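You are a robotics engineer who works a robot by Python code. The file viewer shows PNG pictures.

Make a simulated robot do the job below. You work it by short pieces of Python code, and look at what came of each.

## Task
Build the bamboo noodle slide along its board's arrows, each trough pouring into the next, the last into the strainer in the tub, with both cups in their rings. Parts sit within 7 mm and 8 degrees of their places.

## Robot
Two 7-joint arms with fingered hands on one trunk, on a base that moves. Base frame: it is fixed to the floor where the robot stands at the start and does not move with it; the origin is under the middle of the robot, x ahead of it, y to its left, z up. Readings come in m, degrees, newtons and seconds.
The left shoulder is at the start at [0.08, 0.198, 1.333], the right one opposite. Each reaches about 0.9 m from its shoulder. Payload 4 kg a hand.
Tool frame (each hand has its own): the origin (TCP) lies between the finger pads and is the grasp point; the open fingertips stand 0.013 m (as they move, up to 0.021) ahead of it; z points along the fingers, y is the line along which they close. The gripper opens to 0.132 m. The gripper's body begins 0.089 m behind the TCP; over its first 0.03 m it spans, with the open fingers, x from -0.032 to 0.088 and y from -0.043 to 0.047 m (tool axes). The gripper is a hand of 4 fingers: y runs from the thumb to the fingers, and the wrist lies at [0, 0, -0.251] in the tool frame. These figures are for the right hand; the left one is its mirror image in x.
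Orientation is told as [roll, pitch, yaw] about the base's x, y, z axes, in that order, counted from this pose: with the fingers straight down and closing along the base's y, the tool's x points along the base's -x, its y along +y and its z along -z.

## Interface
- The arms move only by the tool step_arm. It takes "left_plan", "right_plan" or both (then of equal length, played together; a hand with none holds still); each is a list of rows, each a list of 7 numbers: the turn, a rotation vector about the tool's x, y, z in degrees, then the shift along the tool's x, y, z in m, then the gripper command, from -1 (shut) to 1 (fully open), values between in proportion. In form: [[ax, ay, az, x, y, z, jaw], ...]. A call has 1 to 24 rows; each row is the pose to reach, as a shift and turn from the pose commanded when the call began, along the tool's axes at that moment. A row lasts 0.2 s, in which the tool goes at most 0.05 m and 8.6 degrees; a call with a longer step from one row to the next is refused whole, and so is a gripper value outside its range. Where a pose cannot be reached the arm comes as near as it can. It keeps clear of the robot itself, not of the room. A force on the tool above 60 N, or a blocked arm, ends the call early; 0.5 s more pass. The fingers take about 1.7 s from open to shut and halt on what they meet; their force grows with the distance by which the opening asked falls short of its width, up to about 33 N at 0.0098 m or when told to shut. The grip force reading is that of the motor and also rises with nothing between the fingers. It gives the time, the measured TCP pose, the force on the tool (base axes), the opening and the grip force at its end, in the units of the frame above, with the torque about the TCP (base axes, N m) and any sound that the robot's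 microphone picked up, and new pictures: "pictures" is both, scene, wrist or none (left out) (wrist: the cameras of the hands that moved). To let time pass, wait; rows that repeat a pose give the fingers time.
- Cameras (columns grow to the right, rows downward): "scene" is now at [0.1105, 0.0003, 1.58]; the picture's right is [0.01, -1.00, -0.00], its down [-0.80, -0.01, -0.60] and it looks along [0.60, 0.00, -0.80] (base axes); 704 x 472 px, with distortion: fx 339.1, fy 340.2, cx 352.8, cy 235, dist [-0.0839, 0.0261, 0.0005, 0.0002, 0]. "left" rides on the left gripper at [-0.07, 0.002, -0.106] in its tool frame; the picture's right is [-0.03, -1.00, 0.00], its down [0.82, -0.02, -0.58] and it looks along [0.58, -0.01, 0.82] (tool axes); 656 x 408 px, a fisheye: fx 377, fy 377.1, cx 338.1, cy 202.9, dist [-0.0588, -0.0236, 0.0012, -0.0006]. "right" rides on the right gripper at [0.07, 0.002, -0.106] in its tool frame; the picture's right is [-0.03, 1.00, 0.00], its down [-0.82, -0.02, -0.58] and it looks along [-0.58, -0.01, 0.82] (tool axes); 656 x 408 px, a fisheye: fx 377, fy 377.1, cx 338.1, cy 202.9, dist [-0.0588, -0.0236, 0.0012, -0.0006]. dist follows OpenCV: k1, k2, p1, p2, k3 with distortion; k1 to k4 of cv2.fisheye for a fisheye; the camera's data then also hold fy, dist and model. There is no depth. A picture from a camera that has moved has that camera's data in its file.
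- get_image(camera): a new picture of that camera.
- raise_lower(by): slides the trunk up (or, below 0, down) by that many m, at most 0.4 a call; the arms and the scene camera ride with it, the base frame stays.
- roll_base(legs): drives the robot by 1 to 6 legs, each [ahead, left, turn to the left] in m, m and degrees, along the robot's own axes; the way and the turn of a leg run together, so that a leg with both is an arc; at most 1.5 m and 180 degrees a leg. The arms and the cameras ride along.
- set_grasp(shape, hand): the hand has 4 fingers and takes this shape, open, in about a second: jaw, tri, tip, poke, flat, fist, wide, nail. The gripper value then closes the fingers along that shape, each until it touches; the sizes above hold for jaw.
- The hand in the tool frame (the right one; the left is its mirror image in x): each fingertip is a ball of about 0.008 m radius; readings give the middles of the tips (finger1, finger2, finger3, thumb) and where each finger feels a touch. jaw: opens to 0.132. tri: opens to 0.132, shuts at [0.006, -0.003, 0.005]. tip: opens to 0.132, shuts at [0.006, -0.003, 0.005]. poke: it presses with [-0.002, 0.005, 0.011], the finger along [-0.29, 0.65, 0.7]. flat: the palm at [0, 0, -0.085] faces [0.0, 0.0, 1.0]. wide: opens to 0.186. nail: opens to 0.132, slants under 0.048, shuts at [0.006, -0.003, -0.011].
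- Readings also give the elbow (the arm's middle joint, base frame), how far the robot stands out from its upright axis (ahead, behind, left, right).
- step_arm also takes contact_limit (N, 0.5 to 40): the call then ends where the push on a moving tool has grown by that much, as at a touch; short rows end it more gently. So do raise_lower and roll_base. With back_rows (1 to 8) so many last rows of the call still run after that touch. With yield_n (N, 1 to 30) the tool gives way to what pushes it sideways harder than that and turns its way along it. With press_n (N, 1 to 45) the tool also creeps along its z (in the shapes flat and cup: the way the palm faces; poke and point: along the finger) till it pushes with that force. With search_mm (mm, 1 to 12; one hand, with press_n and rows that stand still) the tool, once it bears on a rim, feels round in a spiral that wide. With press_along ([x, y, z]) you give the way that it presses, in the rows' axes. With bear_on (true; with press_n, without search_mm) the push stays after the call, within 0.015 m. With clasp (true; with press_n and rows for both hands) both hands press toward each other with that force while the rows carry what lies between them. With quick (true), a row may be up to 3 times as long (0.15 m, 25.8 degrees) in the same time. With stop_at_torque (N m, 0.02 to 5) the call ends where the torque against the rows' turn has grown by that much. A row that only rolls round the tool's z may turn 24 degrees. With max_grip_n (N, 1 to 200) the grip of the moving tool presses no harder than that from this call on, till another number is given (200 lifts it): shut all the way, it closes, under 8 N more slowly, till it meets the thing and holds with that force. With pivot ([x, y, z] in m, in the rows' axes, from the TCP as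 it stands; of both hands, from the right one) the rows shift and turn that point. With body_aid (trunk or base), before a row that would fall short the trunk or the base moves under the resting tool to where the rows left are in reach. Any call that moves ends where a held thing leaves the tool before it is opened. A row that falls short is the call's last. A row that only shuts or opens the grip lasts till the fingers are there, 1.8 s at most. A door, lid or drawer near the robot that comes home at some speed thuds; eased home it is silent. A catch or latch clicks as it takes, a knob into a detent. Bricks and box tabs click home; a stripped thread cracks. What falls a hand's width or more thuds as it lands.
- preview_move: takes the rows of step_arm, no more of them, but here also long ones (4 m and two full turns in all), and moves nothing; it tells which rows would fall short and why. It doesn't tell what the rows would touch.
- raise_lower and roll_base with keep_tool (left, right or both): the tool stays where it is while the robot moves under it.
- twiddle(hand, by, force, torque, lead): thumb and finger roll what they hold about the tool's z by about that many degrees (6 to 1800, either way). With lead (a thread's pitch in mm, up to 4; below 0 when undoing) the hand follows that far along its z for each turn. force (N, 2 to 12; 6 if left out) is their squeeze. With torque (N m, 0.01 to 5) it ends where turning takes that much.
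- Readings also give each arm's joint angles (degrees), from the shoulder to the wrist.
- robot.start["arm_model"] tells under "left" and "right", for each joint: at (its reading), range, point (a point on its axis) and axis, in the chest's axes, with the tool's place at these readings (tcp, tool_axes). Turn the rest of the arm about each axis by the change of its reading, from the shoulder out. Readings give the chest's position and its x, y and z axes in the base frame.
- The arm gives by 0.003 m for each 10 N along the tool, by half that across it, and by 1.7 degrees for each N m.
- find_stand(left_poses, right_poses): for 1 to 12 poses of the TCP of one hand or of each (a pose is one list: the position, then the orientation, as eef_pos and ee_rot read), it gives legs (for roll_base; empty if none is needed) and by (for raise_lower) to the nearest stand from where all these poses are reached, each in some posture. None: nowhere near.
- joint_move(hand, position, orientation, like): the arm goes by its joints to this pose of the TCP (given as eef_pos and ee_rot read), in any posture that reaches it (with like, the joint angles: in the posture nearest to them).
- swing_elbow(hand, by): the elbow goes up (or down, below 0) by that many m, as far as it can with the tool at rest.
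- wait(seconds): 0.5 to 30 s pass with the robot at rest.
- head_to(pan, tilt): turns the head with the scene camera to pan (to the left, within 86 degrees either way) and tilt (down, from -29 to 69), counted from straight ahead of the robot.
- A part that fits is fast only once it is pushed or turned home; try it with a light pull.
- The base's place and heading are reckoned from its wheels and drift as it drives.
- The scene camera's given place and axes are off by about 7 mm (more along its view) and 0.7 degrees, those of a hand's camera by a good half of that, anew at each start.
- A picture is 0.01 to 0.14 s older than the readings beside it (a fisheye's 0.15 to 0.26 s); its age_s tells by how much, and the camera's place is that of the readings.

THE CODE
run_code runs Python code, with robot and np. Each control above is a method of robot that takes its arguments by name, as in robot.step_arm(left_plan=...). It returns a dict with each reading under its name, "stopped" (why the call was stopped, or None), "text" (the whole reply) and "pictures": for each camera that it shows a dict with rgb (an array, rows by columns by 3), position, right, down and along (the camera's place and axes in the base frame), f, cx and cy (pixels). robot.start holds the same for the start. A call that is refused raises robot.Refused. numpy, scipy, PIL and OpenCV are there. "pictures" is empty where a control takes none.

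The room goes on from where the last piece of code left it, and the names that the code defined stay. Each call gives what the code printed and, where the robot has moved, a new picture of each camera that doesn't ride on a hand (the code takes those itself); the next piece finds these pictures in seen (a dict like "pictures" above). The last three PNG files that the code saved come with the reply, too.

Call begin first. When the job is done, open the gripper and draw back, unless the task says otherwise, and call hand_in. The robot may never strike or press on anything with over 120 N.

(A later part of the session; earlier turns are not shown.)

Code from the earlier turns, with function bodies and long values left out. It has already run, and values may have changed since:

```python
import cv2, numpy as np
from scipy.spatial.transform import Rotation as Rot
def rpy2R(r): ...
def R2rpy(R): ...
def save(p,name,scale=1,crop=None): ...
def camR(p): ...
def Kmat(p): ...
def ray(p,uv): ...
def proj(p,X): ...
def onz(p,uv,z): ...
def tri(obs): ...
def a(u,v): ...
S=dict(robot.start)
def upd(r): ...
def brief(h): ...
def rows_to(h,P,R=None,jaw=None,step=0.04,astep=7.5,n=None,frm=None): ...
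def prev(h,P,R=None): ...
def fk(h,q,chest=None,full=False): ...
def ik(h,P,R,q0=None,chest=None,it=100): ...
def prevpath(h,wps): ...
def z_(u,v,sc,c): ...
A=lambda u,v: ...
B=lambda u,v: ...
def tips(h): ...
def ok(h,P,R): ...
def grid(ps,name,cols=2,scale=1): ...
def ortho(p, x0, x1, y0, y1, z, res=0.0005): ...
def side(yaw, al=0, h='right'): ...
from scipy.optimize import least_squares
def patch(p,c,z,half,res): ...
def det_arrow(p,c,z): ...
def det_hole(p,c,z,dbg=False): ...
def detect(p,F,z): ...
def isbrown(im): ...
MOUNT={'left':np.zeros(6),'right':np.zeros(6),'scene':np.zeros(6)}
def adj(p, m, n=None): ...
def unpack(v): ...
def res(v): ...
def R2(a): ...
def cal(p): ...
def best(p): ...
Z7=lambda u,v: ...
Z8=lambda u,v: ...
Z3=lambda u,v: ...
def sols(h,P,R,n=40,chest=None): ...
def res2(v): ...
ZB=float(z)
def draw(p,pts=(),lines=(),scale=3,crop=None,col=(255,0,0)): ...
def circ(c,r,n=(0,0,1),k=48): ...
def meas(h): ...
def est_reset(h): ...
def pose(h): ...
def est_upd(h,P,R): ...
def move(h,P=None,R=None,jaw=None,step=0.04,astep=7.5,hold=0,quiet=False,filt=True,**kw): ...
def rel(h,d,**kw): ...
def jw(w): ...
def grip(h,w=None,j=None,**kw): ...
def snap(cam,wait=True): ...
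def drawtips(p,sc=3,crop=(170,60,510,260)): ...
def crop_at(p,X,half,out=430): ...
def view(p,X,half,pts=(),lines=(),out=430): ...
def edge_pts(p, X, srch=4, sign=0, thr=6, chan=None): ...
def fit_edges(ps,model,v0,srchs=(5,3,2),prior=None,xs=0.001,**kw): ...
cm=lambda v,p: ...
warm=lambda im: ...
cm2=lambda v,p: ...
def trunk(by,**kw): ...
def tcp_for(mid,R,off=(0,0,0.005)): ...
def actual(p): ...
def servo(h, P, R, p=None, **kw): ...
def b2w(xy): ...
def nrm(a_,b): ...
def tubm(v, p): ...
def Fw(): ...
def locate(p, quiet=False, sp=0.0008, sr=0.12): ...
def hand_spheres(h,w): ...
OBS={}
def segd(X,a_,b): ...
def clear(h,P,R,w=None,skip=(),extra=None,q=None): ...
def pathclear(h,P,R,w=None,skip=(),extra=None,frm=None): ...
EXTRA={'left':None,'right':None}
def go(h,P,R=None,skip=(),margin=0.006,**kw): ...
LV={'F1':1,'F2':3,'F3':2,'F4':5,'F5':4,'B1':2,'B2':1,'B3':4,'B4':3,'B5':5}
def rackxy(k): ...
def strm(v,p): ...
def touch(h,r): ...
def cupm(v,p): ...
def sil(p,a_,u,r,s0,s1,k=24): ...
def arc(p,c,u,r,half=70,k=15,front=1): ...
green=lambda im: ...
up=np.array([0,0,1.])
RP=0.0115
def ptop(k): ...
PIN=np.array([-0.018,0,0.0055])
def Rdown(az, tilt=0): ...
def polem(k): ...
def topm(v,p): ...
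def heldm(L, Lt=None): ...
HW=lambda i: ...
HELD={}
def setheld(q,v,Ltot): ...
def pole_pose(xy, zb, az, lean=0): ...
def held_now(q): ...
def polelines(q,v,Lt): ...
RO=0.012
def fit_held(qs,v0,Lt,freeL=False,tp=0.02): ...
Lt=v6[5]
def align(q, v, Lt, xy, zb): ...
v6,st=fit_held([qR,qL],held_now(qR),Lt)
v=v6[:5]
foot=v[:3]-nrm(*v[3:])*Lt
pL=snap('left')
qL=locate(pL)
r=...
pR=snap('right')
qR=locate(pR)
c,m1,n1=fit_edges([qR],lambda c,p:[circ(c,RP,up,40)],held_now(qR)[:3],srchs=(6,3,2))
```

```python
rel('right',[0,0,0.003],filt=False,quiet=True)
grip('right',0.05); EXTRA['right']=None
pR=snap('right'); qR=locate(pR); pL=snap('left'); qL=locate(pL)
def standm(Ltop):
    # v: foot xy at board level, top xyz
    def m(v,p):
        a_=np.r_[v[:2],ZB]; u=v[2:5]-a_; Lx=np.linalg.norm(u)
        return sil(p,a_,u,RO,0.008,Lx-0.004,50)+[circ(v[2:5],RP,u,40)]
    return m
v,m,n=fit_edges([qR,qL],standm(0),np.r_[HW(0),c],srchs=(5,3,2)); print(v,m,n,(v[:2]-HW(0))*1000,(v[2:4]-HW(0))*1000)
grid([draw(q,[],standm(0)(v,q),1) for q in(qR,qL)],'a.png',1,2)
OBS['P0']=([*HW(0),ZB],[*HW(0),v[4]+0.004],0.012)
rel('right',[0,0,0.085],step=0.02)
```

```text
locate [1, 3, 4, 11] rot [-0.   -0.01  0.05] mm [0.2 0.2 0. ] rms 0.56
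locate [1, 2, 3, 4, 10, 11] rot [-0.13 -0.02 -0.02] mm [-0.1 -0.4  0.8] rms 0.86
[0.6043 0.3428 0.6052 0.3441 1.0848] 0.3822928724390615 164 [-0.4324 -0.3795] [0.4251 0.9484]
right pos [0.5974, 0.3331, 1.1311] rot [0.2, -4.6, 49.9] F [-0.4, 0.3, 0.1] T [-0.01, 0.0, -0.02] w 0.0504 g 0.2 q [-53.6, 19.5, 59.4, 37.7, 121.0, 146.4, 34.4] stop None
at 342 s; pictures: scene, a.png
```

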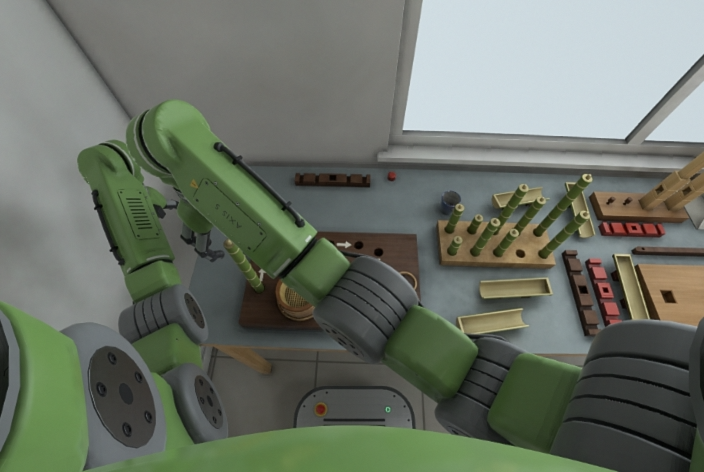

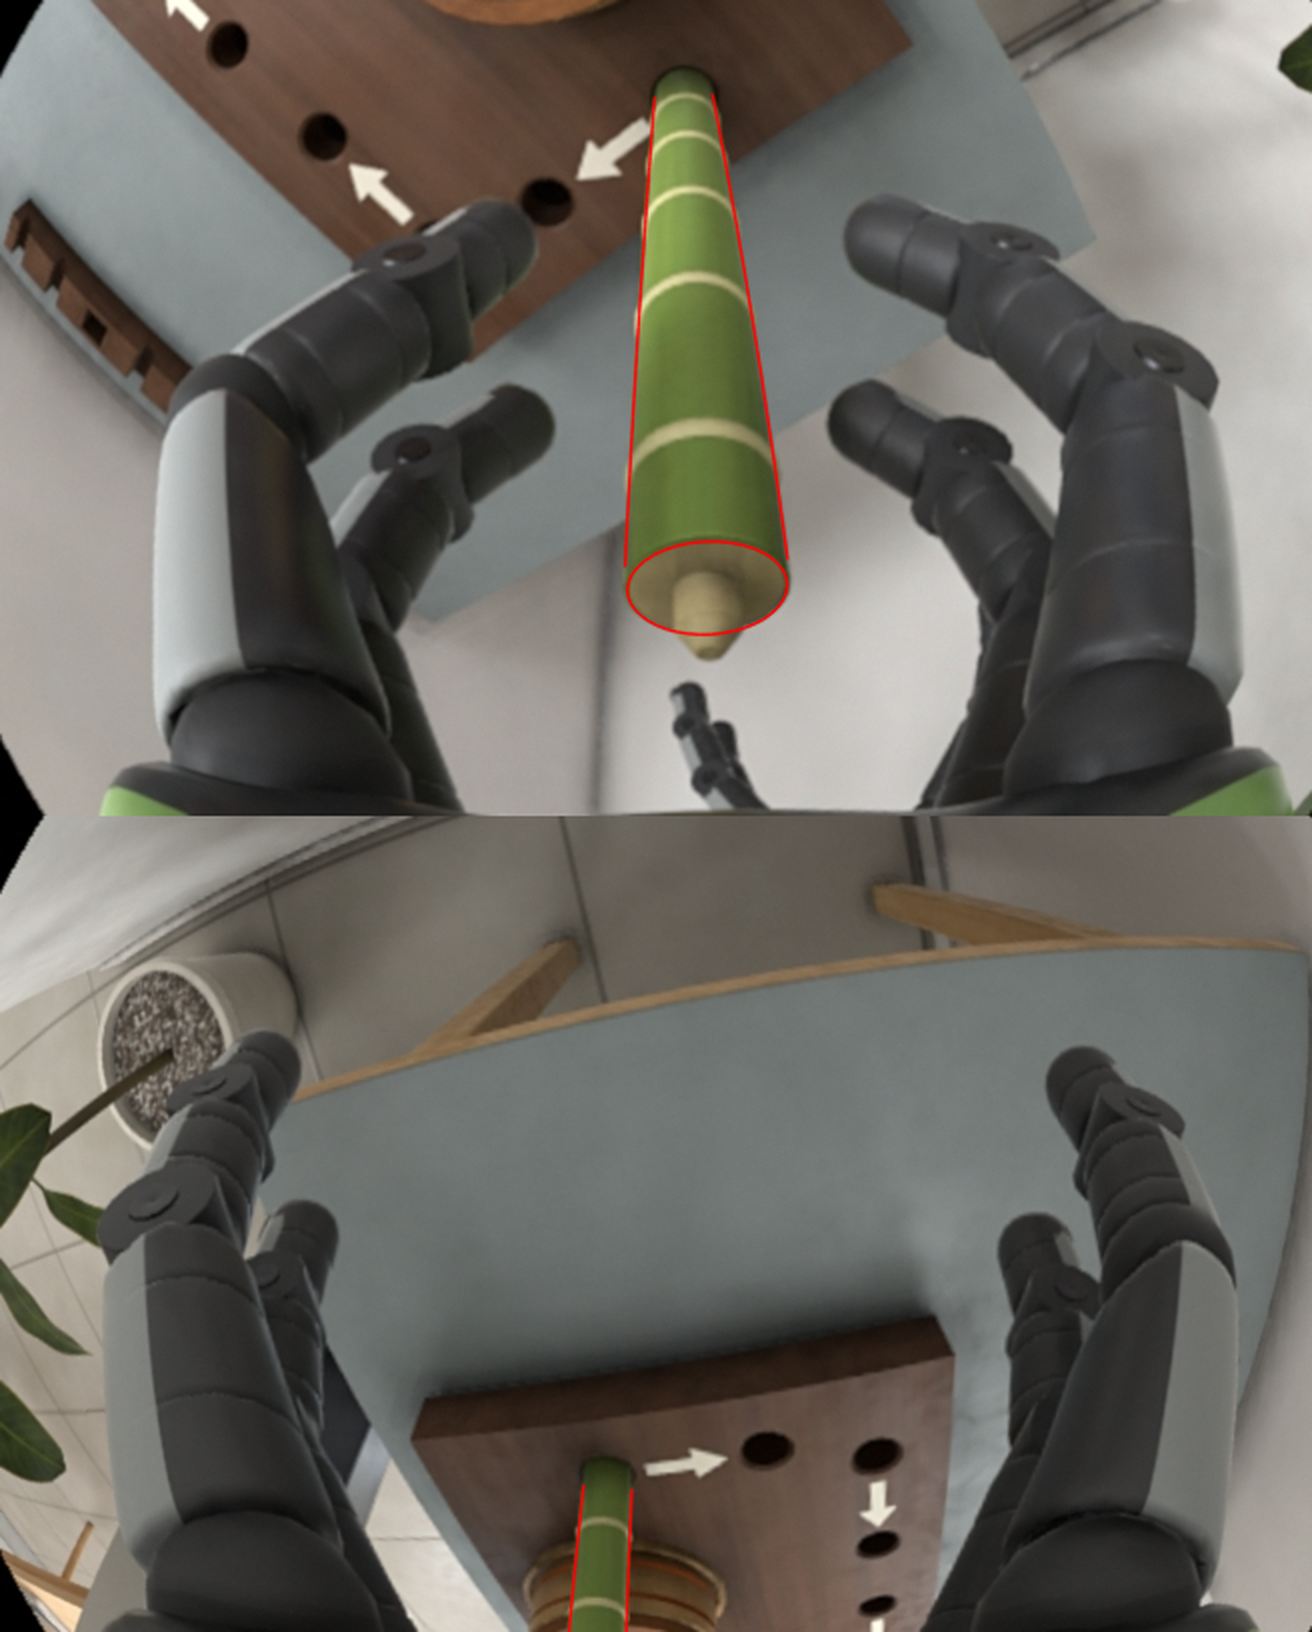

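```python
LT=lambda lv:0.274-0.045*(5-lv)
def ptop(k): return 0.900+0.045*(LV[k]-1)
RKD=np.array([0.002,-0.0012])
def pick(k,az,depth=0.038,tilt=6,w=0.05,lift=0.057):
    h='right'; Rk=Rdown(az,tilt); xy=rackxy(k)+RKD
    go(h,np.r_[xy,ptop(k)+0.04]-Rk@PIN,Rk,jaw=jw(w),quiet=True)
    pA=snap(h); q=cal(pA)
    c,m,n=fit_edges([q],topm,[*xy,ptop(k)],srchs=(8,4,2),prior=lambda v:np.r_[(v[2]-ptop(k))/0.0005])
    print('pre',c,(c[:2]-xy)*1000,round(m,2),n)
    assert np.linalg.norm(c[:2]-xy)<0.006 and n>20
    Pg=np.r_[c[:2],ptop(k)-depth]-Rk@PIN; cl=pathclear(h,Pg,Rk,w,(k,)); print('clear',cl); assert cl[0]>0.003 and ok(h,Pg,Rk)
    r=servo(h,Pg,Rk,pA,step=0.01,contact_limit=4,quiet=True); assert not r['stopped']
    p=snap(h); q=cal(p); Pt,Rt=p['tcp']
    c2,m,n=fit_edges([q],topm,c,srchs=(8,4,2),prior=lambda v:np.r_[(v[2]-ptop(k))/0.0005]); d=c2[:2]-(Pt+Rt@PIN)[:2]; print('close',c2,d*1000,round(m,2),n)
    assert np.linalg.norm(d)<0.005 and n>20
    if np.linalg.norm(d)>0.0005: rel(h,[*d,0],filt=False,quiet=True)
    grip(h,0.03); r=grip(h,j=-1,max_grip_n=20,hold=3); touch(h,r)
    assert 0.004<S['right_width']<0.012, S['right_width']
    r=rel(h,[0,0,lift],step=0.005,filt=False,contact_limit=6,quiet=True); assert not r['stopped']; touch(h,r)
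    OBS.pop(k); p=snap(h); q=cal(p); Lt=LT(LV[k])
    v,st=fit_held([q],np.r_[c2+[0,0,lift],0,0],Lt); print('held',v,st)
    setheld(q,v[:5],Lt); HELD['tilt']=tilt
    grid([draw(cal(pA),[],topm(c,0),1),draw(q,[],polelines(q,v[:5],Lt),1)],'a.png',2)
def carry(route,zb=0.863):
    for xy,az in route: go('right',*pole_pose(xy,zb,az),step=0.025,astep=5,quiet=True)
def checkfoot(i,useL=True):
    pR=snap('right'); qR=locate(pR,True); qs=[qR]
    if useL: qs.append(locate(snap('left',False),True))
    v6,st=fit_held(qs,held_now(qR),HELD['L']); v=v6[:5]; foot=v[:3]-nrm(*v[3:])*v6[5]
    print('foot err mm',((foot[:2]-HW(i))*1000).round(1),'height',round((foot[2]-ZB)*1000,1),'tilt',np.degrees(v[3:]).round(2),st,'n' in pR)
    return qs,v,v6[5],foot
def hover(i,useL=True):
    qs,v,Lt,foot=checkfoot(i,useL); setheld(qs[0],v,HELD['L'])
    align(qs[0],v,Lt,HW(i),ZB+0.007)
    qs,v,Lt,foot=checkfoot(i,useL); HELD['err']=foot-np.r_[HW(i),ZB]
    grid([view(q,foot,0.045,[],polelines(q,v,Lt)+[circ([*HW(i),ZB],0.0145)],500) for q in qs],'b.png')
def insert(i,lv,w=0.05,rise=0.085):
    h='right'; e=HELD['err']; assert np.linalg.norm(e[:2])<0.003
    rel(h,[*(-0.7*e[:2]),0],filt=False,quiet=True)
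    r=rel(h,[0,0,-(e[2]+0.024)],step=0.002,contact_limit=4,filt=False,quiet=True); assert not r['stopped']
    f0=S['right_ft_force'][2]; went=0.024
    for j in range(7):
        r=rel(h,[0,0,-0.0015],filt=False,hold=2,quiet=True); went+=0.0015; print(S['right_ft_force'][2],end=' ')
        if S['right_ft_force'][2]>3: break
    print('commanded depth',round(went,4)); assert S['right_ft_force'][2]>3
    rel(h,[0,0,0.002],filt=False,quiet=True)
    grip(h,w); EXTRA[h]=None
    pR=snap(h); qR=locate(pR,True); zt=1.0845-0.045*(5-lv)
    c,m1,n1=fit_edges([qR],topm,[*HW(i),zt],srchs=(8,4,2)); print('top',c,'off mm',((c-[*HW(i),zt])*1000).round(1),round(m1,2),n1)
    OBS['P%d'%i]=([*HW(i),ZB],[*HW(i),zt+0.004],0.012)
    save(draw(qR,[],topm(c,0)+sil(qR,np.r_[HW(i),ZB],up,RO,0,zt-ZB),1),'c.png')
    go(h,pose(h)[0]+[0,0,rise],step=0.02,skip=('P%d'%i,),margin=0.002,quiet=True)
go('right',[0.70,0.12,1.13],Rdown(25,6),quiet=True)
go('right',[0.72,-0.10,1.13],Rdown(0,6),quiet=True)
go('right',[0.72,-0.35,1.13],Rdown(-25,6),quiet=True)
pick('B5',-30)
```

```text
pre [ 0.7731 -0.4364  1.08  ] [ 2.9323 -0.5515] 0.13 50
clear (0.012, 'F5', 12)
close [ 0.7729 -0.4387  1.0799] [2.1724 0.4254] 0.19 41
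right_fingertips: [[0.017, 0.0067, 0.0061], [-0.0178, 0.0174, 0.0046], [-0.0185, -0.0174, 0.0037], [0.0193, -0.0039, 0.0036]]
right_touch: [-, [-0.0176, 0.0124, 0.0043], [-0.0194, -0.0122, 0.004], -]
right_fingertips: [[0.017, 0.0067, 0.0061], [-0.0178, 0.0174, 0.0046], [-0.0185, -0.0174, 0.0037], [0.0193, -0.0039, 0.0036]]
right_touch: [-, [-0.0181, 0.0122, 0.0037], [-0.0195, -0.0114, 0.0042], -]
held [ 0.7722 -0.437   1.1401 -0.0084  0.0083  0.274 ] (0.32, 33, 0.54, 85)
at 366 s; pictures: scene, a.png
```

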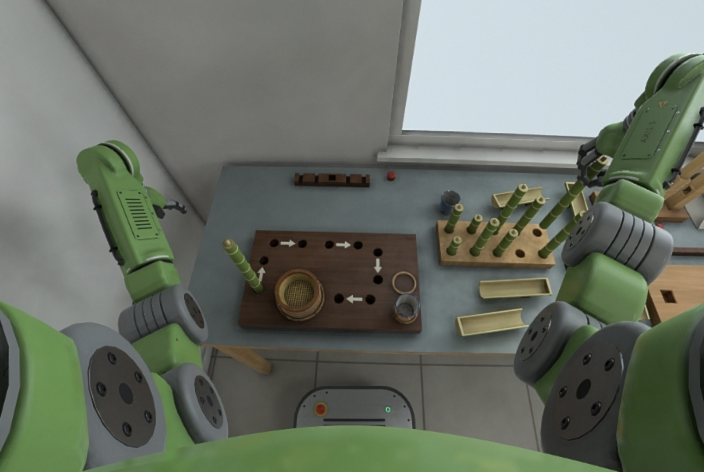

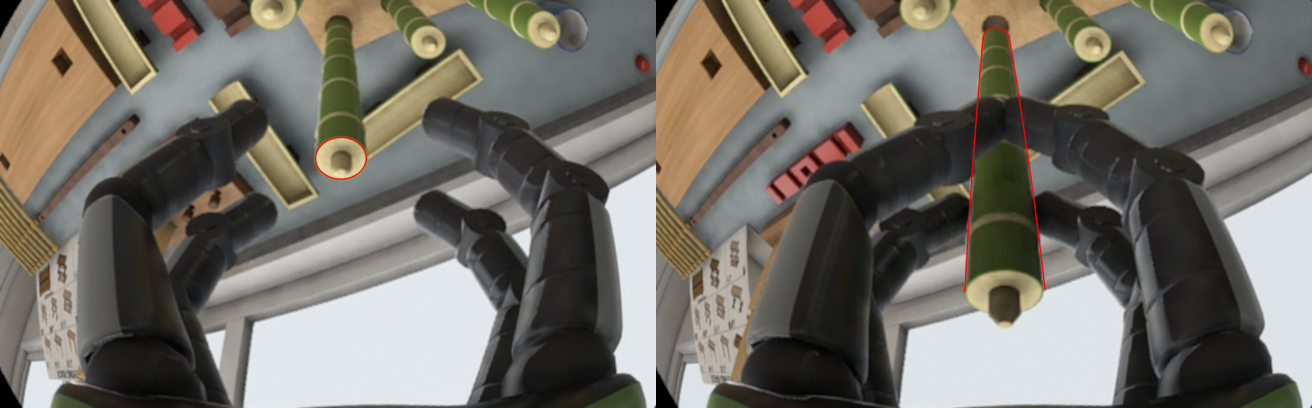

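```python
OUT=[((0.664,-0.20),-10),((0.672,-0.14),-5),((0.70,-0.09),0)]
carry([((0.737,-0.402),-25),((0.703,-0.369),-22),((0.660,-0.365),-20)]+OUT+[((0.70,0.10),10),((0.70,0.27),10),(HW(1),10)])
hover(1)
```

```text
foot err mm [-0.  -1.3] height 25.2 tilt [0.33 0.02] (0.25, 33, 0.25, 167) True
foot err mm [ 1.1 -0. ] height 5.6 tilt [-0.36 -0.  ] (0.26, 34, 0.37, 182) True
at 385 s; pictures: scene, b.png
```

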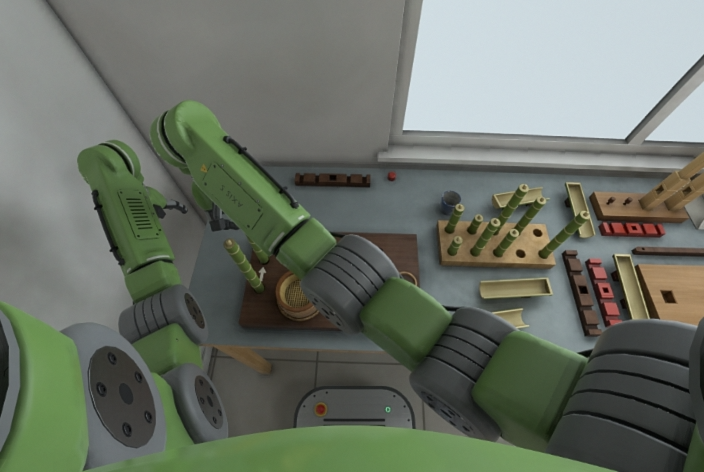

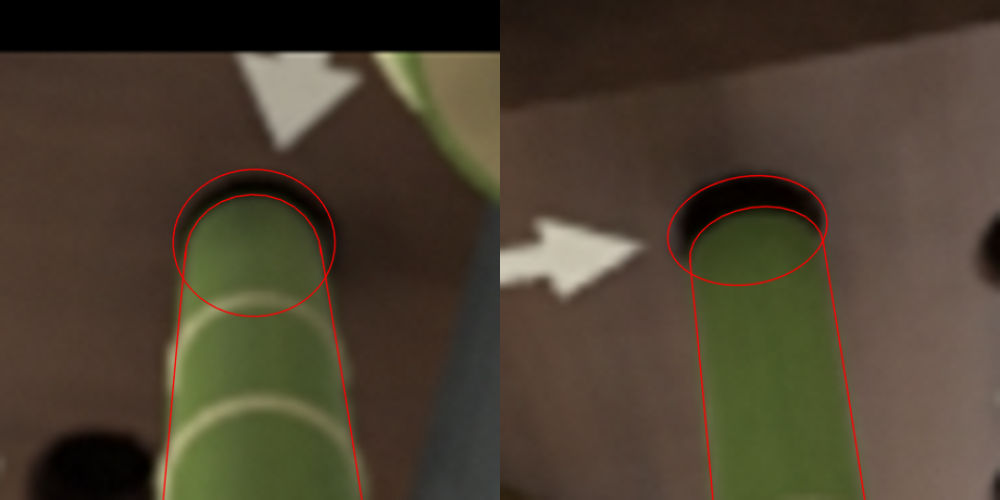

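```python
P,R=pose('right'); c=pathclear('right',P-[0,0,0.036],R,0.05); print(c); assert c[0]>0.004
insert(1,5)
```

```text
(0.0234, 'P0', 22)
-0.7 -0.2 0.0 1.8 4.7 commanded depth 0.0315
top [0.6838 0.3409 1.0857] off mm [-0.9  0.6  1.2] 0.25 40
at 397 s; pictures: scene, c.png
```

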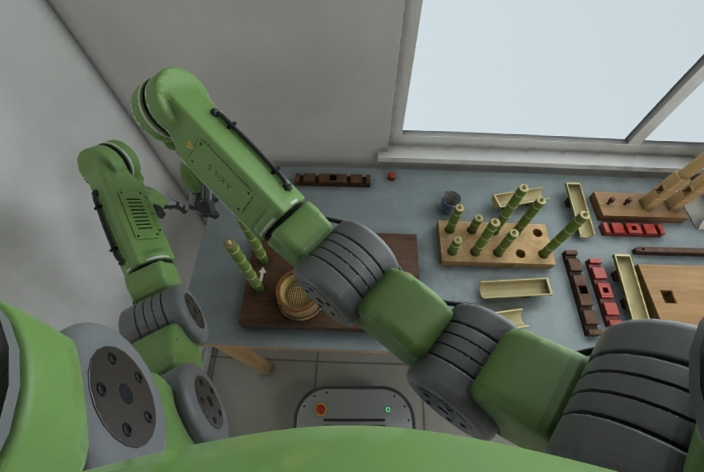

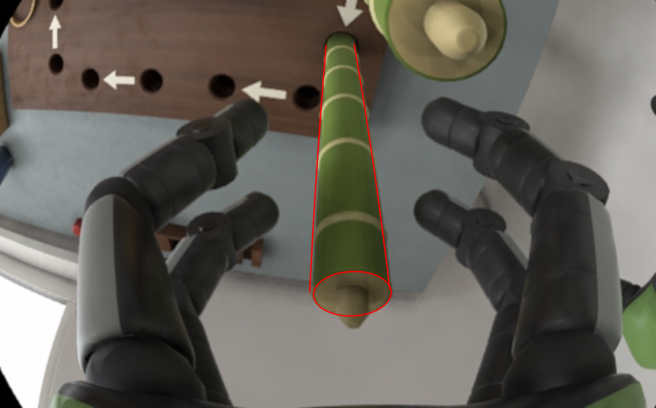

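```python
def scan(xy,ztop,depth,skip=(),azs=range(-90,151,15),tilt=6,w=0.045):
    out=[]
    for az in azs:
        R=Rdown(az,tilt); P=np.r_[xy,ztop-depth]-R@PIN
        c=min([clear('right',P+[0,0,dz],R,w,skip) for dz in np.arange(0,0.1,0.01)],key=lambda o:o[0])
        q,e=ik('right',P,R,[-np.degrees(np.arctan2(xy[1]+0.1,xy[0]-0.277)),0,60,45,125,140,25-(az-np.degrees(np.arctan2(xy[1]+0.1,xy[0]-0.277)))])
        out.append(f"{az}:{c[0]*1000:.0f}{'' if e<5e-4 else '!'}")
    print(' '.join(out))
keep=dict(OBS)
plan=[('F5',2),('B3',3),('B4',4),('F2',5),('F3',6),('B1',7),('B2',8),('F1',9)]
for k,i in plan:
    print(k,'pick'); scan(rackxy(k),ptop(k),0.028,(k,)); OBS.pop(k); zt=1.0845-0.045*(5-LV[k])
    print(i,'place'); scan(HW(i),zt,0.028); OBS['P%d'%i]=([*HW(i),ZB],[*HW(i),zt+0.004],0.012)
OBS.clear(); OBS.update(keep)
```

```text
F5 pick
-90:28 -75:34 -60:43 -45:43 -30:47 -15:53 0:61 15:68 30:76 45:78 60:70 75:62 90:55 105:48 120:44 135:43 150:36
2 place
-90:-5! -75:-19! -60:-20! -45:-9 -30:4 -15:4 0:-8 15:-20 30:-19 45:-5 60:-12 75:-7 90:4 105:16 120:26 135:34! 150:42!
B3 pick
-90:27 -75:30 -60:36 -45:28 -30:22 -15:18 0:17 15:16 30:6 45:0 60:4 75:14 90:20 105:9 120:1 135:2 150:10
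3 place
-90:27! -75:6 -60:-2 -45:-3 -30:2 -15:13 0:13 15:20 30:30 45:40 60:50 75:59 90:65 105:57 120:48 135:37 150:27
B4 pick
-90:27 -75:30 -60:38 -45:47 -30:37 -15:30 0:27 15:31 30:40 45:43 60:45 75:51 90:58 105:66 120:74 135:81 150:73!
4 place
-90:4 -75:5 -60:-5 -45:-10 -30:-3 -15:6 0:6 15:13 30:24 45:36 60:46 75:54 90:60 105:52 120:43 135:32 150:21
F2 pick
-90:28 -75:34 -60:36 -45:28 -30:22 -15:18 0:17 15:16 30:6 45:0 60:4 75:14 90:20 105:9 120:1 135:2 150:10
5 place
-90:28 -75:18 -60:5 -45:-3 -30:2 -15:13 0:13 15:20 30:30 45:40 60:50 75:59 90:65 105:57 120:48 135:37 150:27
F3 pick
-90:28 -75:34 -60:43 -45:43 -30:47 -15:53 0:61 15:68 30:76 45:78 60:70 75:62 90:55 105:48 120:44 135:43 150:36
6 place
-90:-8 -75:-20 -60:-19 -45:-5 -30:-12 -15:-7 0:4 15:16 30:26 45:34 60:42 75:43 90:35 105:26 120:16 135:5 150:-6
B1 pick
-90:22 -75:19 -60:10 -45:6 -30:9 -15:18 0:17 15:14 30:6 45:0 60:4 75:14 90:20 105:9 120:1 135:2 150:10
7 place
-90:13 -75:20 -60:30 -45:40 -30:41 -15:35 0:34 15:38 30:45 45:37 60:27 75:17 90:12 105:12 120:-0 135:-2 150:9
B2 pick
-90:12 -75:20 -60:33 -45:41 -30:32 -15:19 0:12 15:15 30:26 45:27 60:32 75:42 90:53 105:48 120:47 135:41 150:34
8 place
-90:4 -75:16 -60:26 -45:20 -30:15 -15:14 0:7 15:-0 30:-1 45:5 60:-6 75:-12 90:-5 105:-19 120:-20 135:-9 150:4
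F1 pick
-90:74 -75:78 -60:93 -45:104 -30:108 -15:118 0:122 15:122 30:115 45:107 60:101 75:97 90:96 105:87 120:81 135:80 150:84
9 place
-90:-1! -75:-10 -60:-15 -45:-16 -30:-12 -15:-3 0:-0 15:2 30:-0 45:-2 60:9 75:22 90:27 105:6 120:-2 135:-3 150:2
at 397 s; pictures: none, as the robot has not moved
```

```python
go('right',[0.70,0.12,1.13],Rdown(15,6),quiet=True)
go('right',[0.70,-0.10,1.10],Rdown(0,6),quiet=True)
go('right',[0.68,-0.35,1.10],Rdown(-25,6),quiet=True)
pick('F5',-30,depth=0.028,w=0.045)
carry([((0.662,-0.41),-25),((0.660,-0.33),-20)]+OUT+[((0.71,0.10),40),((0.735,0.21),100),(HW(2),118)])
hover(2)
P,R=pose('right'); print(pathclear('right',P-[0,0,0.036],R,0.045),ok('right',P-[0,0,0.04],R),S['right_joint angles'])
```

```text
pre [ 0.7027 -0.4367  1.0333] [ 2.4566 -4.8406] 0.14 50
clear (0.046, 'B4', 7)
close [ 0.7029 -0.4347  1.035 ] [0.2051 1.2337] 0.24 46
right_fingertips: [[0.0181, 0.0072, 0.0054], [-0.0185, 0.0162, 0.0056], [-0.0184, -0.0171, 0.0054], [0.0189, -0.0014, 0.0037]]
right_touch: [-, [-0.0174, 0.0115, 0.0037], [-0.0191, -0.011, 0.0052], -]
Traceback (most recent call last):
  File "code59", line 5, in <module>
    pick('F5',-30,depth=0.028,w=0.045)
    ~~~~^^^^^^^^^^^^^^^^^^^^^^^^^^^^^^
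  File "code55", line 19, in pick
    assert 0.004<S['right_width']<0.012, S['right_width']
           ^^^^^^^^^^^^^^^^^^^^^^^^^^^^
AssertionError: 0.003
at 412 s; pictures: scene
```

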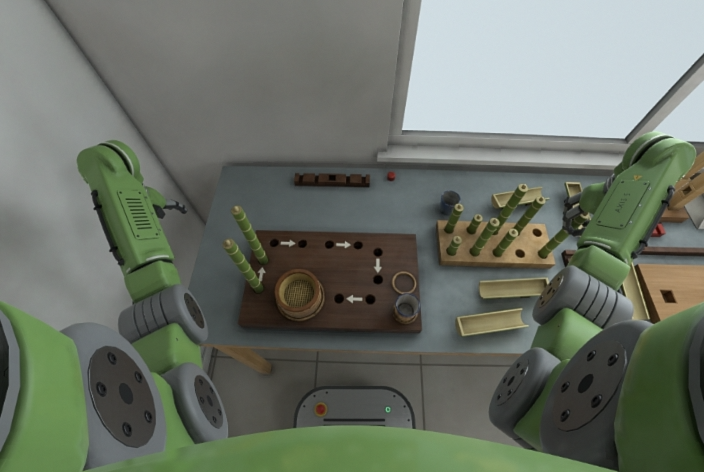

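```python
def pinched():
    t=np.array(S['right_fingertips']); d=t[1,1]-t[2,1]; assert 0.029<d<0.038,d
def pick2(k,tilt=6,lift=0.057,depth=0.028):
    h='right'; pinched(); p=snap(h); Pt,Rt=p['tcp']; c2=np.r_[(Pt+Rt@PIN)[:2],ptop(k)]
    r=rel(h,[0,0,lift],step=0.005,filt=False,contact_limit=6,quiet=True); assert not r['stopped']; pinched()
    OBS.pop(k); p=snap(h); q=cal(p); Lt=LT(LV[k])
    v,st=fit_held([q],np.r_[c2+[0,0,lift],0,0],Lt); print('held',v,st)
    setheld(q,v[:5],Lt); HELD['tilt']=tilt
    save(draw(q,[],polelines(q,v[:5],Lt)+topm(v,0),1),'a.png')
def pick(k,az,depth=0.028,tilt=6,w=0.045,lift=0.057):
    h='right'; Rk=Rdown(az,tilt); xy=rackxy(k)+RKD
    go(h,np.r_[xy,ptop(k)+0.04]-Rk@PIN,Rk,jaw=jw(w),quiet=True)
    pA=snap(h); q=cal(pA)
    c,m,n=fit_edges([q],topm,[*xy,ptop(k)],srchs=(8,4,2),prior=lambda v:np.r_[(v[2]-ptop(k))/0.0005])
    print('pre',c,(c[:2]-xy)*1000,round(m,2),n)
    assert np.linalg.norm(c[:2]-xy)<0.007 and n>20
    Pg=np.r_[c[:2],ptop(k)-depth]-Rk@PIN; cl=pathclear(h,Pg,Rk,w,(k,)); print('clear',cl); assert cl[0]>0.003 and ok(h,Pg,Rk)
    r=servo(h,Pg,Rk,pA,step=0.01,contact_limit=4,quiet=True); assert not r['stopped']
    p=snap(h); q=cal(p); Pt,Rt=p['tcp']
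    c2,m,n=fit_edges([q],topm,c,srchs=(8,4,2),prior=lambda v:np.r_[(v[2]-ptop(k))/0.0005]); d=c2[:2]-(Pt+Rt@PIN)[:2]; print('close',c2,d*1000,round(m,2),n)
    assert np.linalg.norm(d)<0.005 and n>20
    if np.linalg.norm(d)>0.0005: rel(h,[*d,0],filt=False,quiet=True)
    grip(h,0.03); r=grip(h,j=-1,max_grip_n=20,hold=3); touch(h,r)
    pick2(k,tilt,lift)
pick2('F5')
carry([((0.662,-0.41),-25),((0.660,-0.33),-20)]+OUT+[((0.71,0.10),40),((0.735,0.21),100),(HW(2),118)])
hover(2)
P,R=pose('right'); print(pathclear('right',P-[0,0,0.036],R,0.045),ok('right',P-[0,0,0.04],R),S['right_joint angles'])
```

```text
held [ 0.7039 -0.434   1.0914 -0.0071 -0.0015  0.229 ] (0.13, 33, 0.31, 98)
foot err mm [-0.2 -3.9] height 28.4 tilt [0.29 0.29] (0.22, 38, 0.31, 158) False
foot err mm [1.7 2.6] height 3.8 tilt [ 0.29 -0.57] (0.27, 38, 0.48, 178) False
(0.0212, 'P1', 7) True [-38.4, 52.7, 22.6, 16.9, 150.1, 110.1, -25.5]
at 434 s; pictures: scene, a.png, b.png
```

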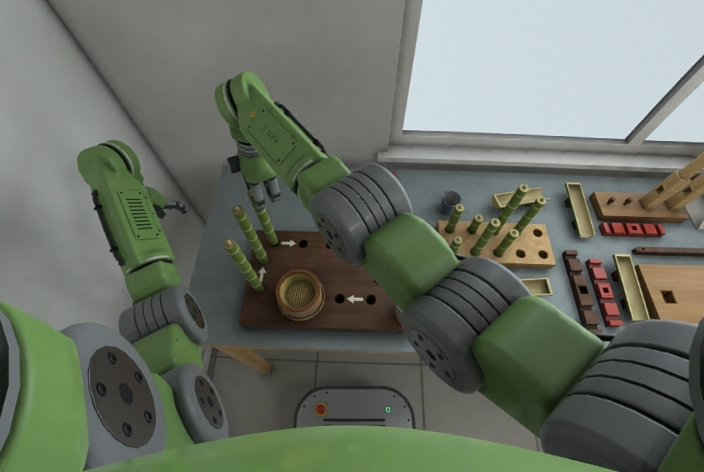

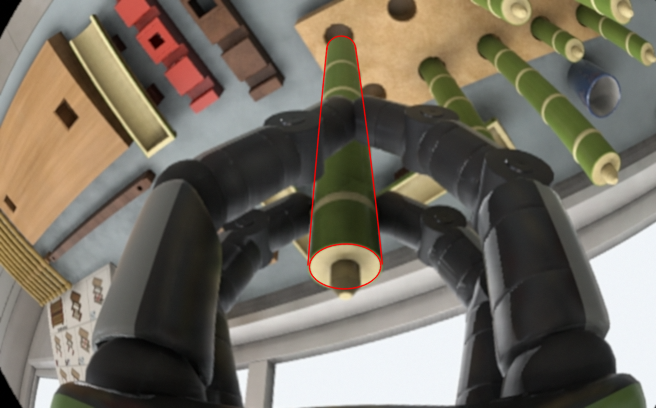

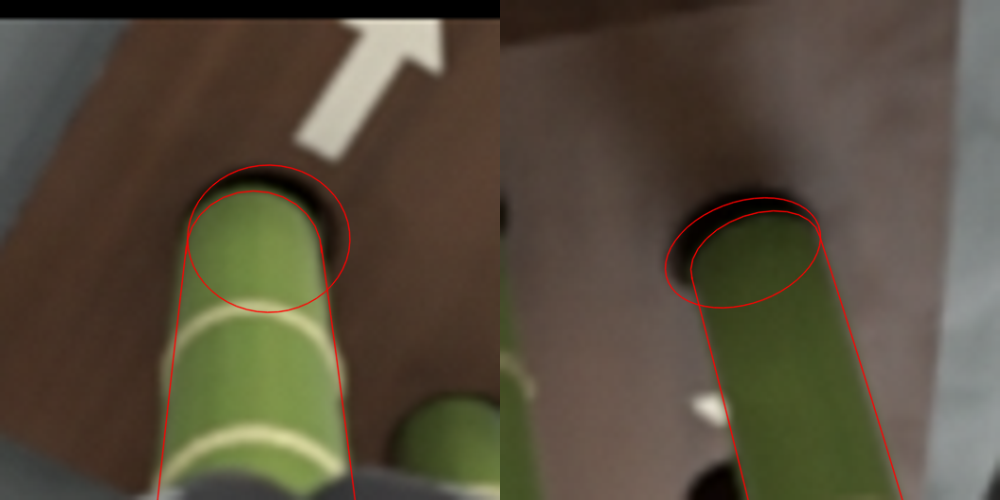

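```python
def locate(p,quiet=False,sp=0.0008,sr=0.12):
    q=cal(p); det=detect(q,Fw(),ZB); ks=[k for k in det if ('P%d'%k) not in OBS]
    if len(ks)<1:
        if not quiet: print('locate: none')
        return q
    X=np.c_[Fw()[ks],np.full(len(ks),ZB)]; U=np.array([det[k] for k in ks]); w=np.array([0.6 if k<10 else 0.3 for k in ks])[:,None]
    f=least_squares(lambda n:np.r_[((proj(adj(p,MOUNT[p['cam']],n),X)-U)/w).ravel(),n[:3]/np.radians(sr),n[3:]/sp],np.zeros(6),x_scale=0.001,loss='soft_l1',f_scale=2)
    p['n']=f.x
    if not quiet: print('locate',ks,'rot',np.degrees(f.x[:3]).round(2),'mm',(f.x[3:]*1000).round(1),'rms',np.std(f.fun).round(2))
    return adj(p,MOUNT[p['cam']],f.x)
def trim(i,useL=True):
    e=HELD['err']; rel('right',[*(-0.8*e[:2]),0.006-e[2]],filt=False,quiet=True)
    qs,v,Lt,foot=checkfoot(i,useL); HELD['err']=foot-np.r_[HW(i),ZB]
    grid([view(q,foot,0.045,[],polelines(q,v,Lt)+[circ([*HW(i),ZB],0.0145)],500) for q in qs],'b.png')
trim(2)
```

```text
foot err mm [ 0.2 -1.7] height 5.8 tilt [ 0.   -0.18] (0.28, 39, 0.25, 177) False
at 436 s; pictures: scene, b.png
```

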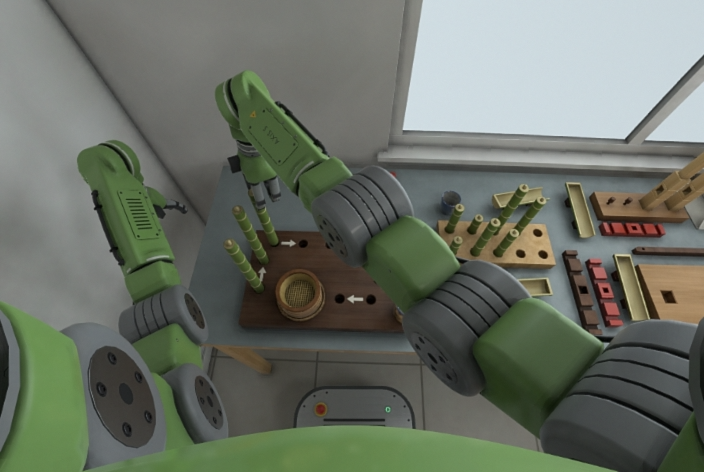

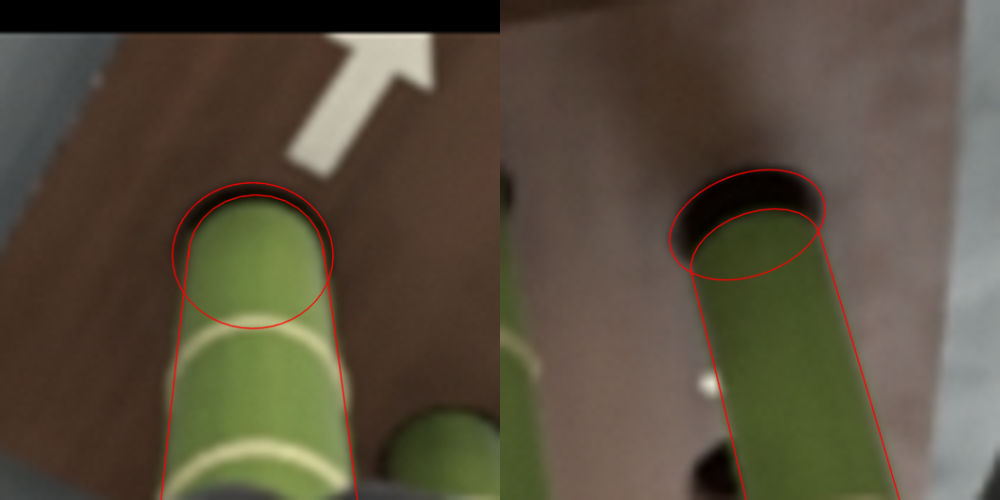

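```python
HELD['err'][:2]*=0.7
insert(2,4,w=0.045,rise=0.075)
```

```text
-1.1 -0.1 -0.8 -0.7 1.7 4.6 commanded depth 0.033
top [0.74   0.318  1.0388] off mm [ 1.1 -0.3 -0.7] 0.34 45
at 448 s; pictures: scene, c.png
```

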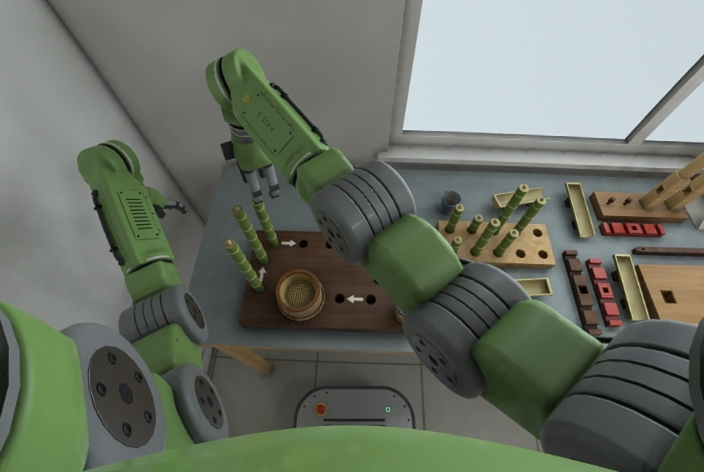

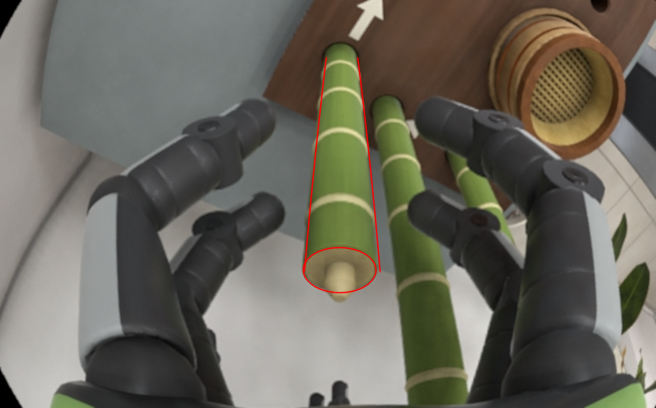

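```python
go('right',[0.75,0.20,1.10],Rdown(100,6),quiet=True)
go('right',[0.71,0.05,1.10],Rdown(30,6),quiet=True)
go('right',[0.72,-0.15,1.09],Rdown(-15,6),quiet=True)
pick('B3',-45)
carry([((0.74,-0.338),-35),((0.703,-0.369),-25),((0.660,-0.355),-20)]+OUT+[((0.715,0.10),35),(HW(3),55)])
hover(3,False)
P,R=pose('right'); print(pathclear('right',P-[0,0,0.036],R,0.045),ok('right',P-[0,0,0.04],R),S['right_joint angles'])
```

```text
pre [ 0.7788 -0.3102  1.0338] [ 1.3647 -2.1725] 0.18 50
clear (0.0243, 'B4', 0)
close [ 0.778  -0.3075  1.0342] [1.3303 2.0922] 0.26 45
right_fingertips: [[0.018, 0.0054, 0.0044], [-0.0181, 0.0189, 0.0047], [-0.0176, -0.0158, 0.0045], [0.0188, -0.004, 0.0037]]
right_touch: [-, [-0.0182, 0.0128, 0.0047], [-0.0182, -0.0107, 0.0047], -]
held [ 0.7784 -0.3056  1.0956  0.0035  0.0175  0.229 ] (0.15, 32, 0.39, 83)
foot err mm [ 0.9 -2.3] height 22.6 tilt [0.41 0.66] (0.36, 35, 0.31, 89) True
foot err mm [-0.5 -1.4] height 8.8 tilt [0.15 0.01] (0.38, 35, 0.24, 91) True
(0.0472, 'P2', 7) True [-34.3, 20.8, 42.9, 45.1, 136.5, 129.4, 23.5]
at 496 s; pictures: scene, a.png, b.png
```

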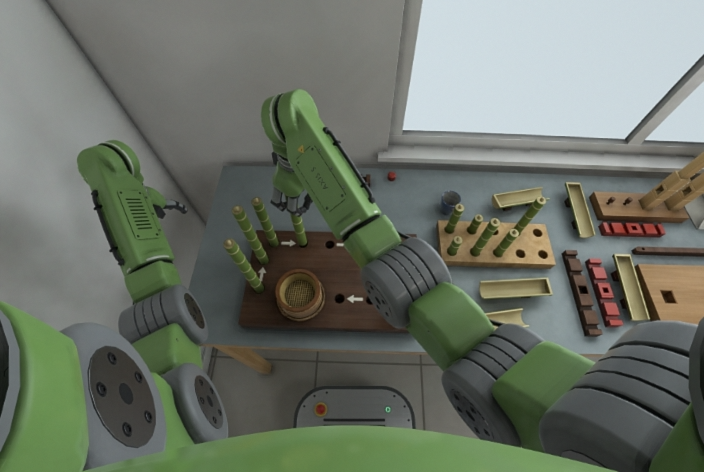

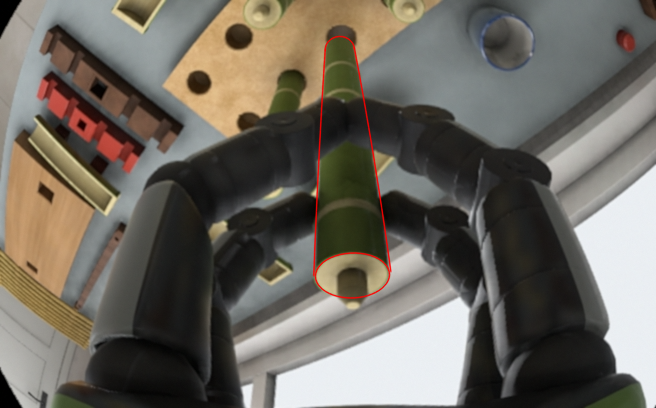

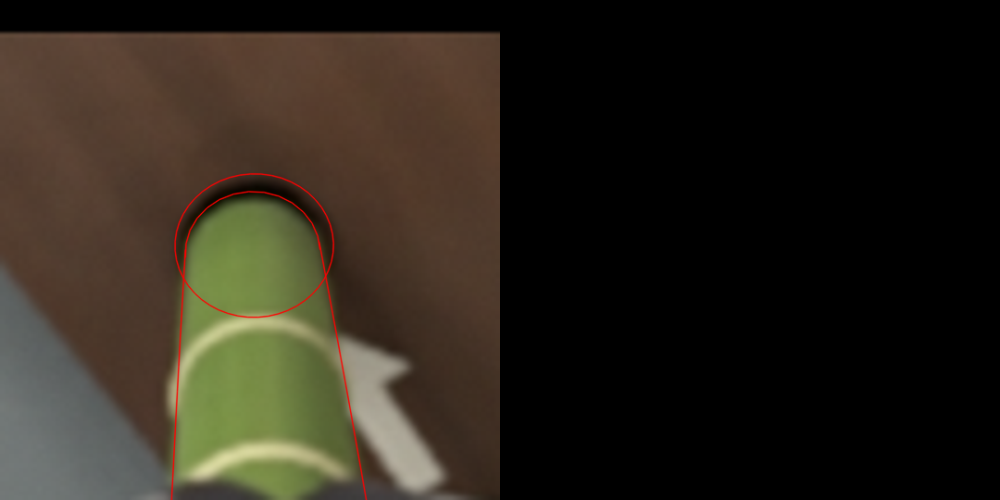

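```python
def insert(i,lv,w=0.045,rise=0.075):
    h='right'; e=HELD['err']; assert np.linalg.norm(e[:2])<0.003
    rel(h,[*(-0.6*e[:2]),0],filt=False,quiet=True)
    r=rel(h,[0,0,-(e[2]+0.022)],step=0.002,contact_limit=4,filt=False,quiet=True); assert not r['stopped']
    went=0.022
    for j in range(10):
        r=rel(h,[0,0,-0.0015],filt=False,hold=2,quiet=True); went+=0.0015; print(S['right_ft_force'][2],end=' ')
        if S['right_ft_force'][2]>3: break
    print('commanded depth',round(went,4)); assert S['right_ft_force'][2]>3 and went>0.027
    rel(h,[0,0,0.002],filt=False,quiet=True)
    grip(h,w); EXTRA[h]=None
    pR=snap(h); qR=locate(pR,True); zt=1.0845-0.045*(5-lv)
    c,m1,n1=fit_edges([qR],topm,[*HW(i),zt],srchs=(8,4,2)); print('top',c,'off mm',((c-[*HW(i),zt])*1000).round(1),round(m1,2),n1)
    OBS['P%d'%i]=([*HW(i),ZB],[*HW(i),zt+0.004],0.012)
    save(draw(qR,[],topm(c,0)+sil(qR,np.r_[HW(i),ZB],up,RO,0,zt-ZB),1),'c.png')
    go(h,pose(h)[0]+[0,0,rise],step=0.02,skip=('P%d'%i,),margin=0.002,quiet=True)
insert(3,4)
go('right',[0.71,0.05,1.08],Rdown(20,6),quiet=True)
go('right',[0.72,-0.15,1.06],Rdown(-15,6),quiet=True)
go('right',[0.74,-0.30,1.06],Rdown(-35,6),quiet=True)
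pick('B4',-42)
carry([((0.703,-0.369),-25),((0.660,-0.355),-20)]+OUT+[((0.72,0.06),35),(HW(4),58)])
hover(4,False)
P,R=pose('right'); print(pathclear('right',P-[0,0,0.036],R,0.045),ok('right',P-[0,0,0.04],R),S['right_joint angles'])
```

```text
-0.2 -0.1 -0.6 -0.8 1.5 5.6 commanded depth 0.031
top [0.7356 0.2384 1.0399] off mm [-0.5  0.   0.4] 0.33 39
pre [ 0.775  -0.3721  0.99  ] [ 1.2691 -0.1967] 0.22 49
clear (0.0483, 'F3', 18)
close [ 0.7758 -0.3732  0.9897] [1.1041 0.5232] 0.19 45
right_fingertips: [[0.0171, 0.006, 0.0051], [-0.0179, 0.0174, 0.0034], [-0.0181, -0.0155, 0.0047], [0.0198, -0.0022, 0.0053]]
right_touch: [-, [-0.0189, 0.0129, 0.0035], [-0.0183, -0.0107, 0.0043], -]
held [ 0.775  -0.3724  1.0453 -0.0036  0.0029  0.184 ] (0.25, 37, 0.25, 59)
foot err mm [-0.7 -1.7] height 26.1 tilt [-0.23  0.37] (0.33, 36, 0.28, 64) False
foot err mm [ 0.9 -2.3] height 7.1 tilt [0.06 0.32] (0.31, 36, 0.25, 64) False
(0.0439, 'P3', 7) True [-27.4, 9.1, 46.4, 51.6, 138.2, 126.9, 14.8]
at 545 s; pictures: scene, c.png, a.png, b.png
```

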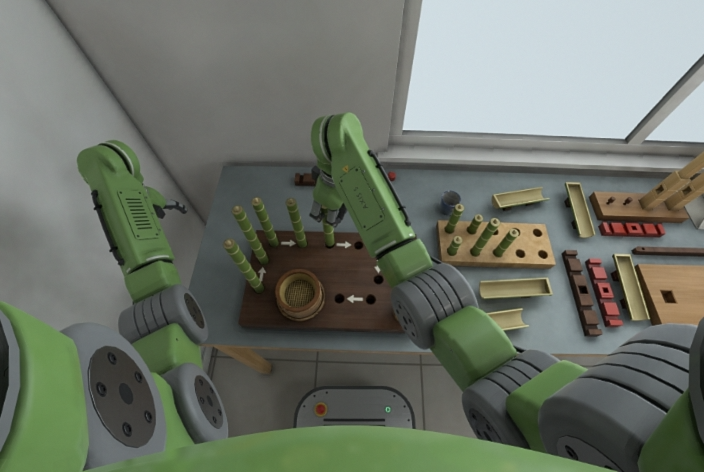

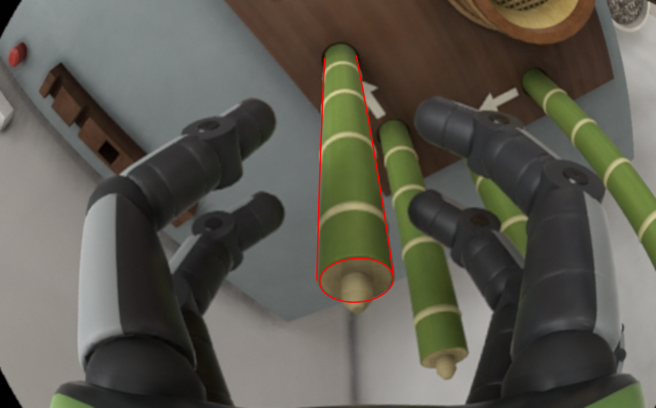

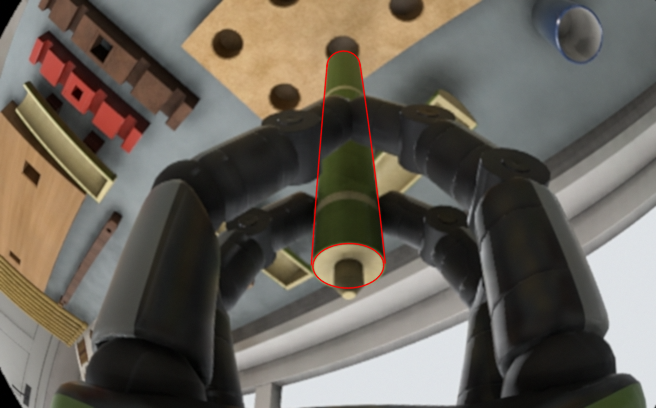

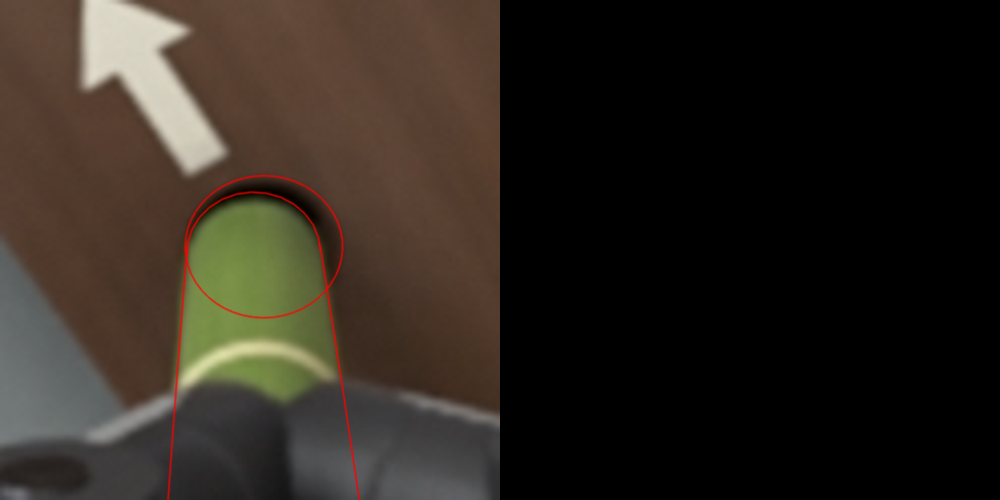

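```python
trim(4,False)
assert np.linalg.norm(HELD['err'][:2])<0.002
insert(4,3)
go('right',[0.71,0.02,1.05],Rdown(20,6),quiet=True)
go('right',[0.70,-0.15,1.04],Rdown(-25,6),quiet=True)
pick('F2',-48)
carry([((0.668,-0.235),-30)]+OUT[1:]+[((0.72,0.0),25),(HW(5),45)])
hover(5,False)
P,R=pose('right'); print(pathclear('right',P-[0,0,0.036],R,0.045),ok('right',P-[0,0,0.04],R),S['right_joint angles'])
```

```text
foot err mm [0.3 1.5] height 7.3 tilt [-0.    0.06] (0.3, 36, 0.31, 64) False
-0.4 -0.2 -1.2 -0.6 3.2 commanded depth 0.0295
top [0.733  0.1638 0.9933] off mm [-0.3  0.4 -1.2] 0.29 44
pre [ 0.7126 -0.2407  0.984 ] [ 1.495  -0.4915] 0.14 42
clear (0.0271, 'F3', 0)
close [ 0.7123 -0.2405  0.987 ] [-1.4838  0.5554] 0.22 43
right_fingertips: [[0.0179, 0.0059, 0.005], [-0.018, 0.0151, 0.0037], [-0.018, -0.0171, 0.0039], [0.0187, -0.0028, 0.0052]]
right_touch: [-, [-0.0169, 0.0122, 0.0042], [-0.0168, -0.0117, 0.0042], -]
held [ 0.7128 -0.2383  1.047  -0.002   0.0133  0.184 ] (0.23, 34, 0.19, 66)
foot err mm [ 1.6 -1.7] height 26.7 tilt [-0.58 -0.24] (0.32, 36, 0.21, 61) False
foot err mm [-0.9  0.7] height 6.1 tilt [0.32 0.34] (0.31, 35, 0.24, 63) False
(0.0359, 'P4', 8) True [-20.0, 1.9, 47.8, 60.2, 133.3, 133.8, 16.0]
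at 583 s; pictures: scene, c.png, a.png, b.png
```

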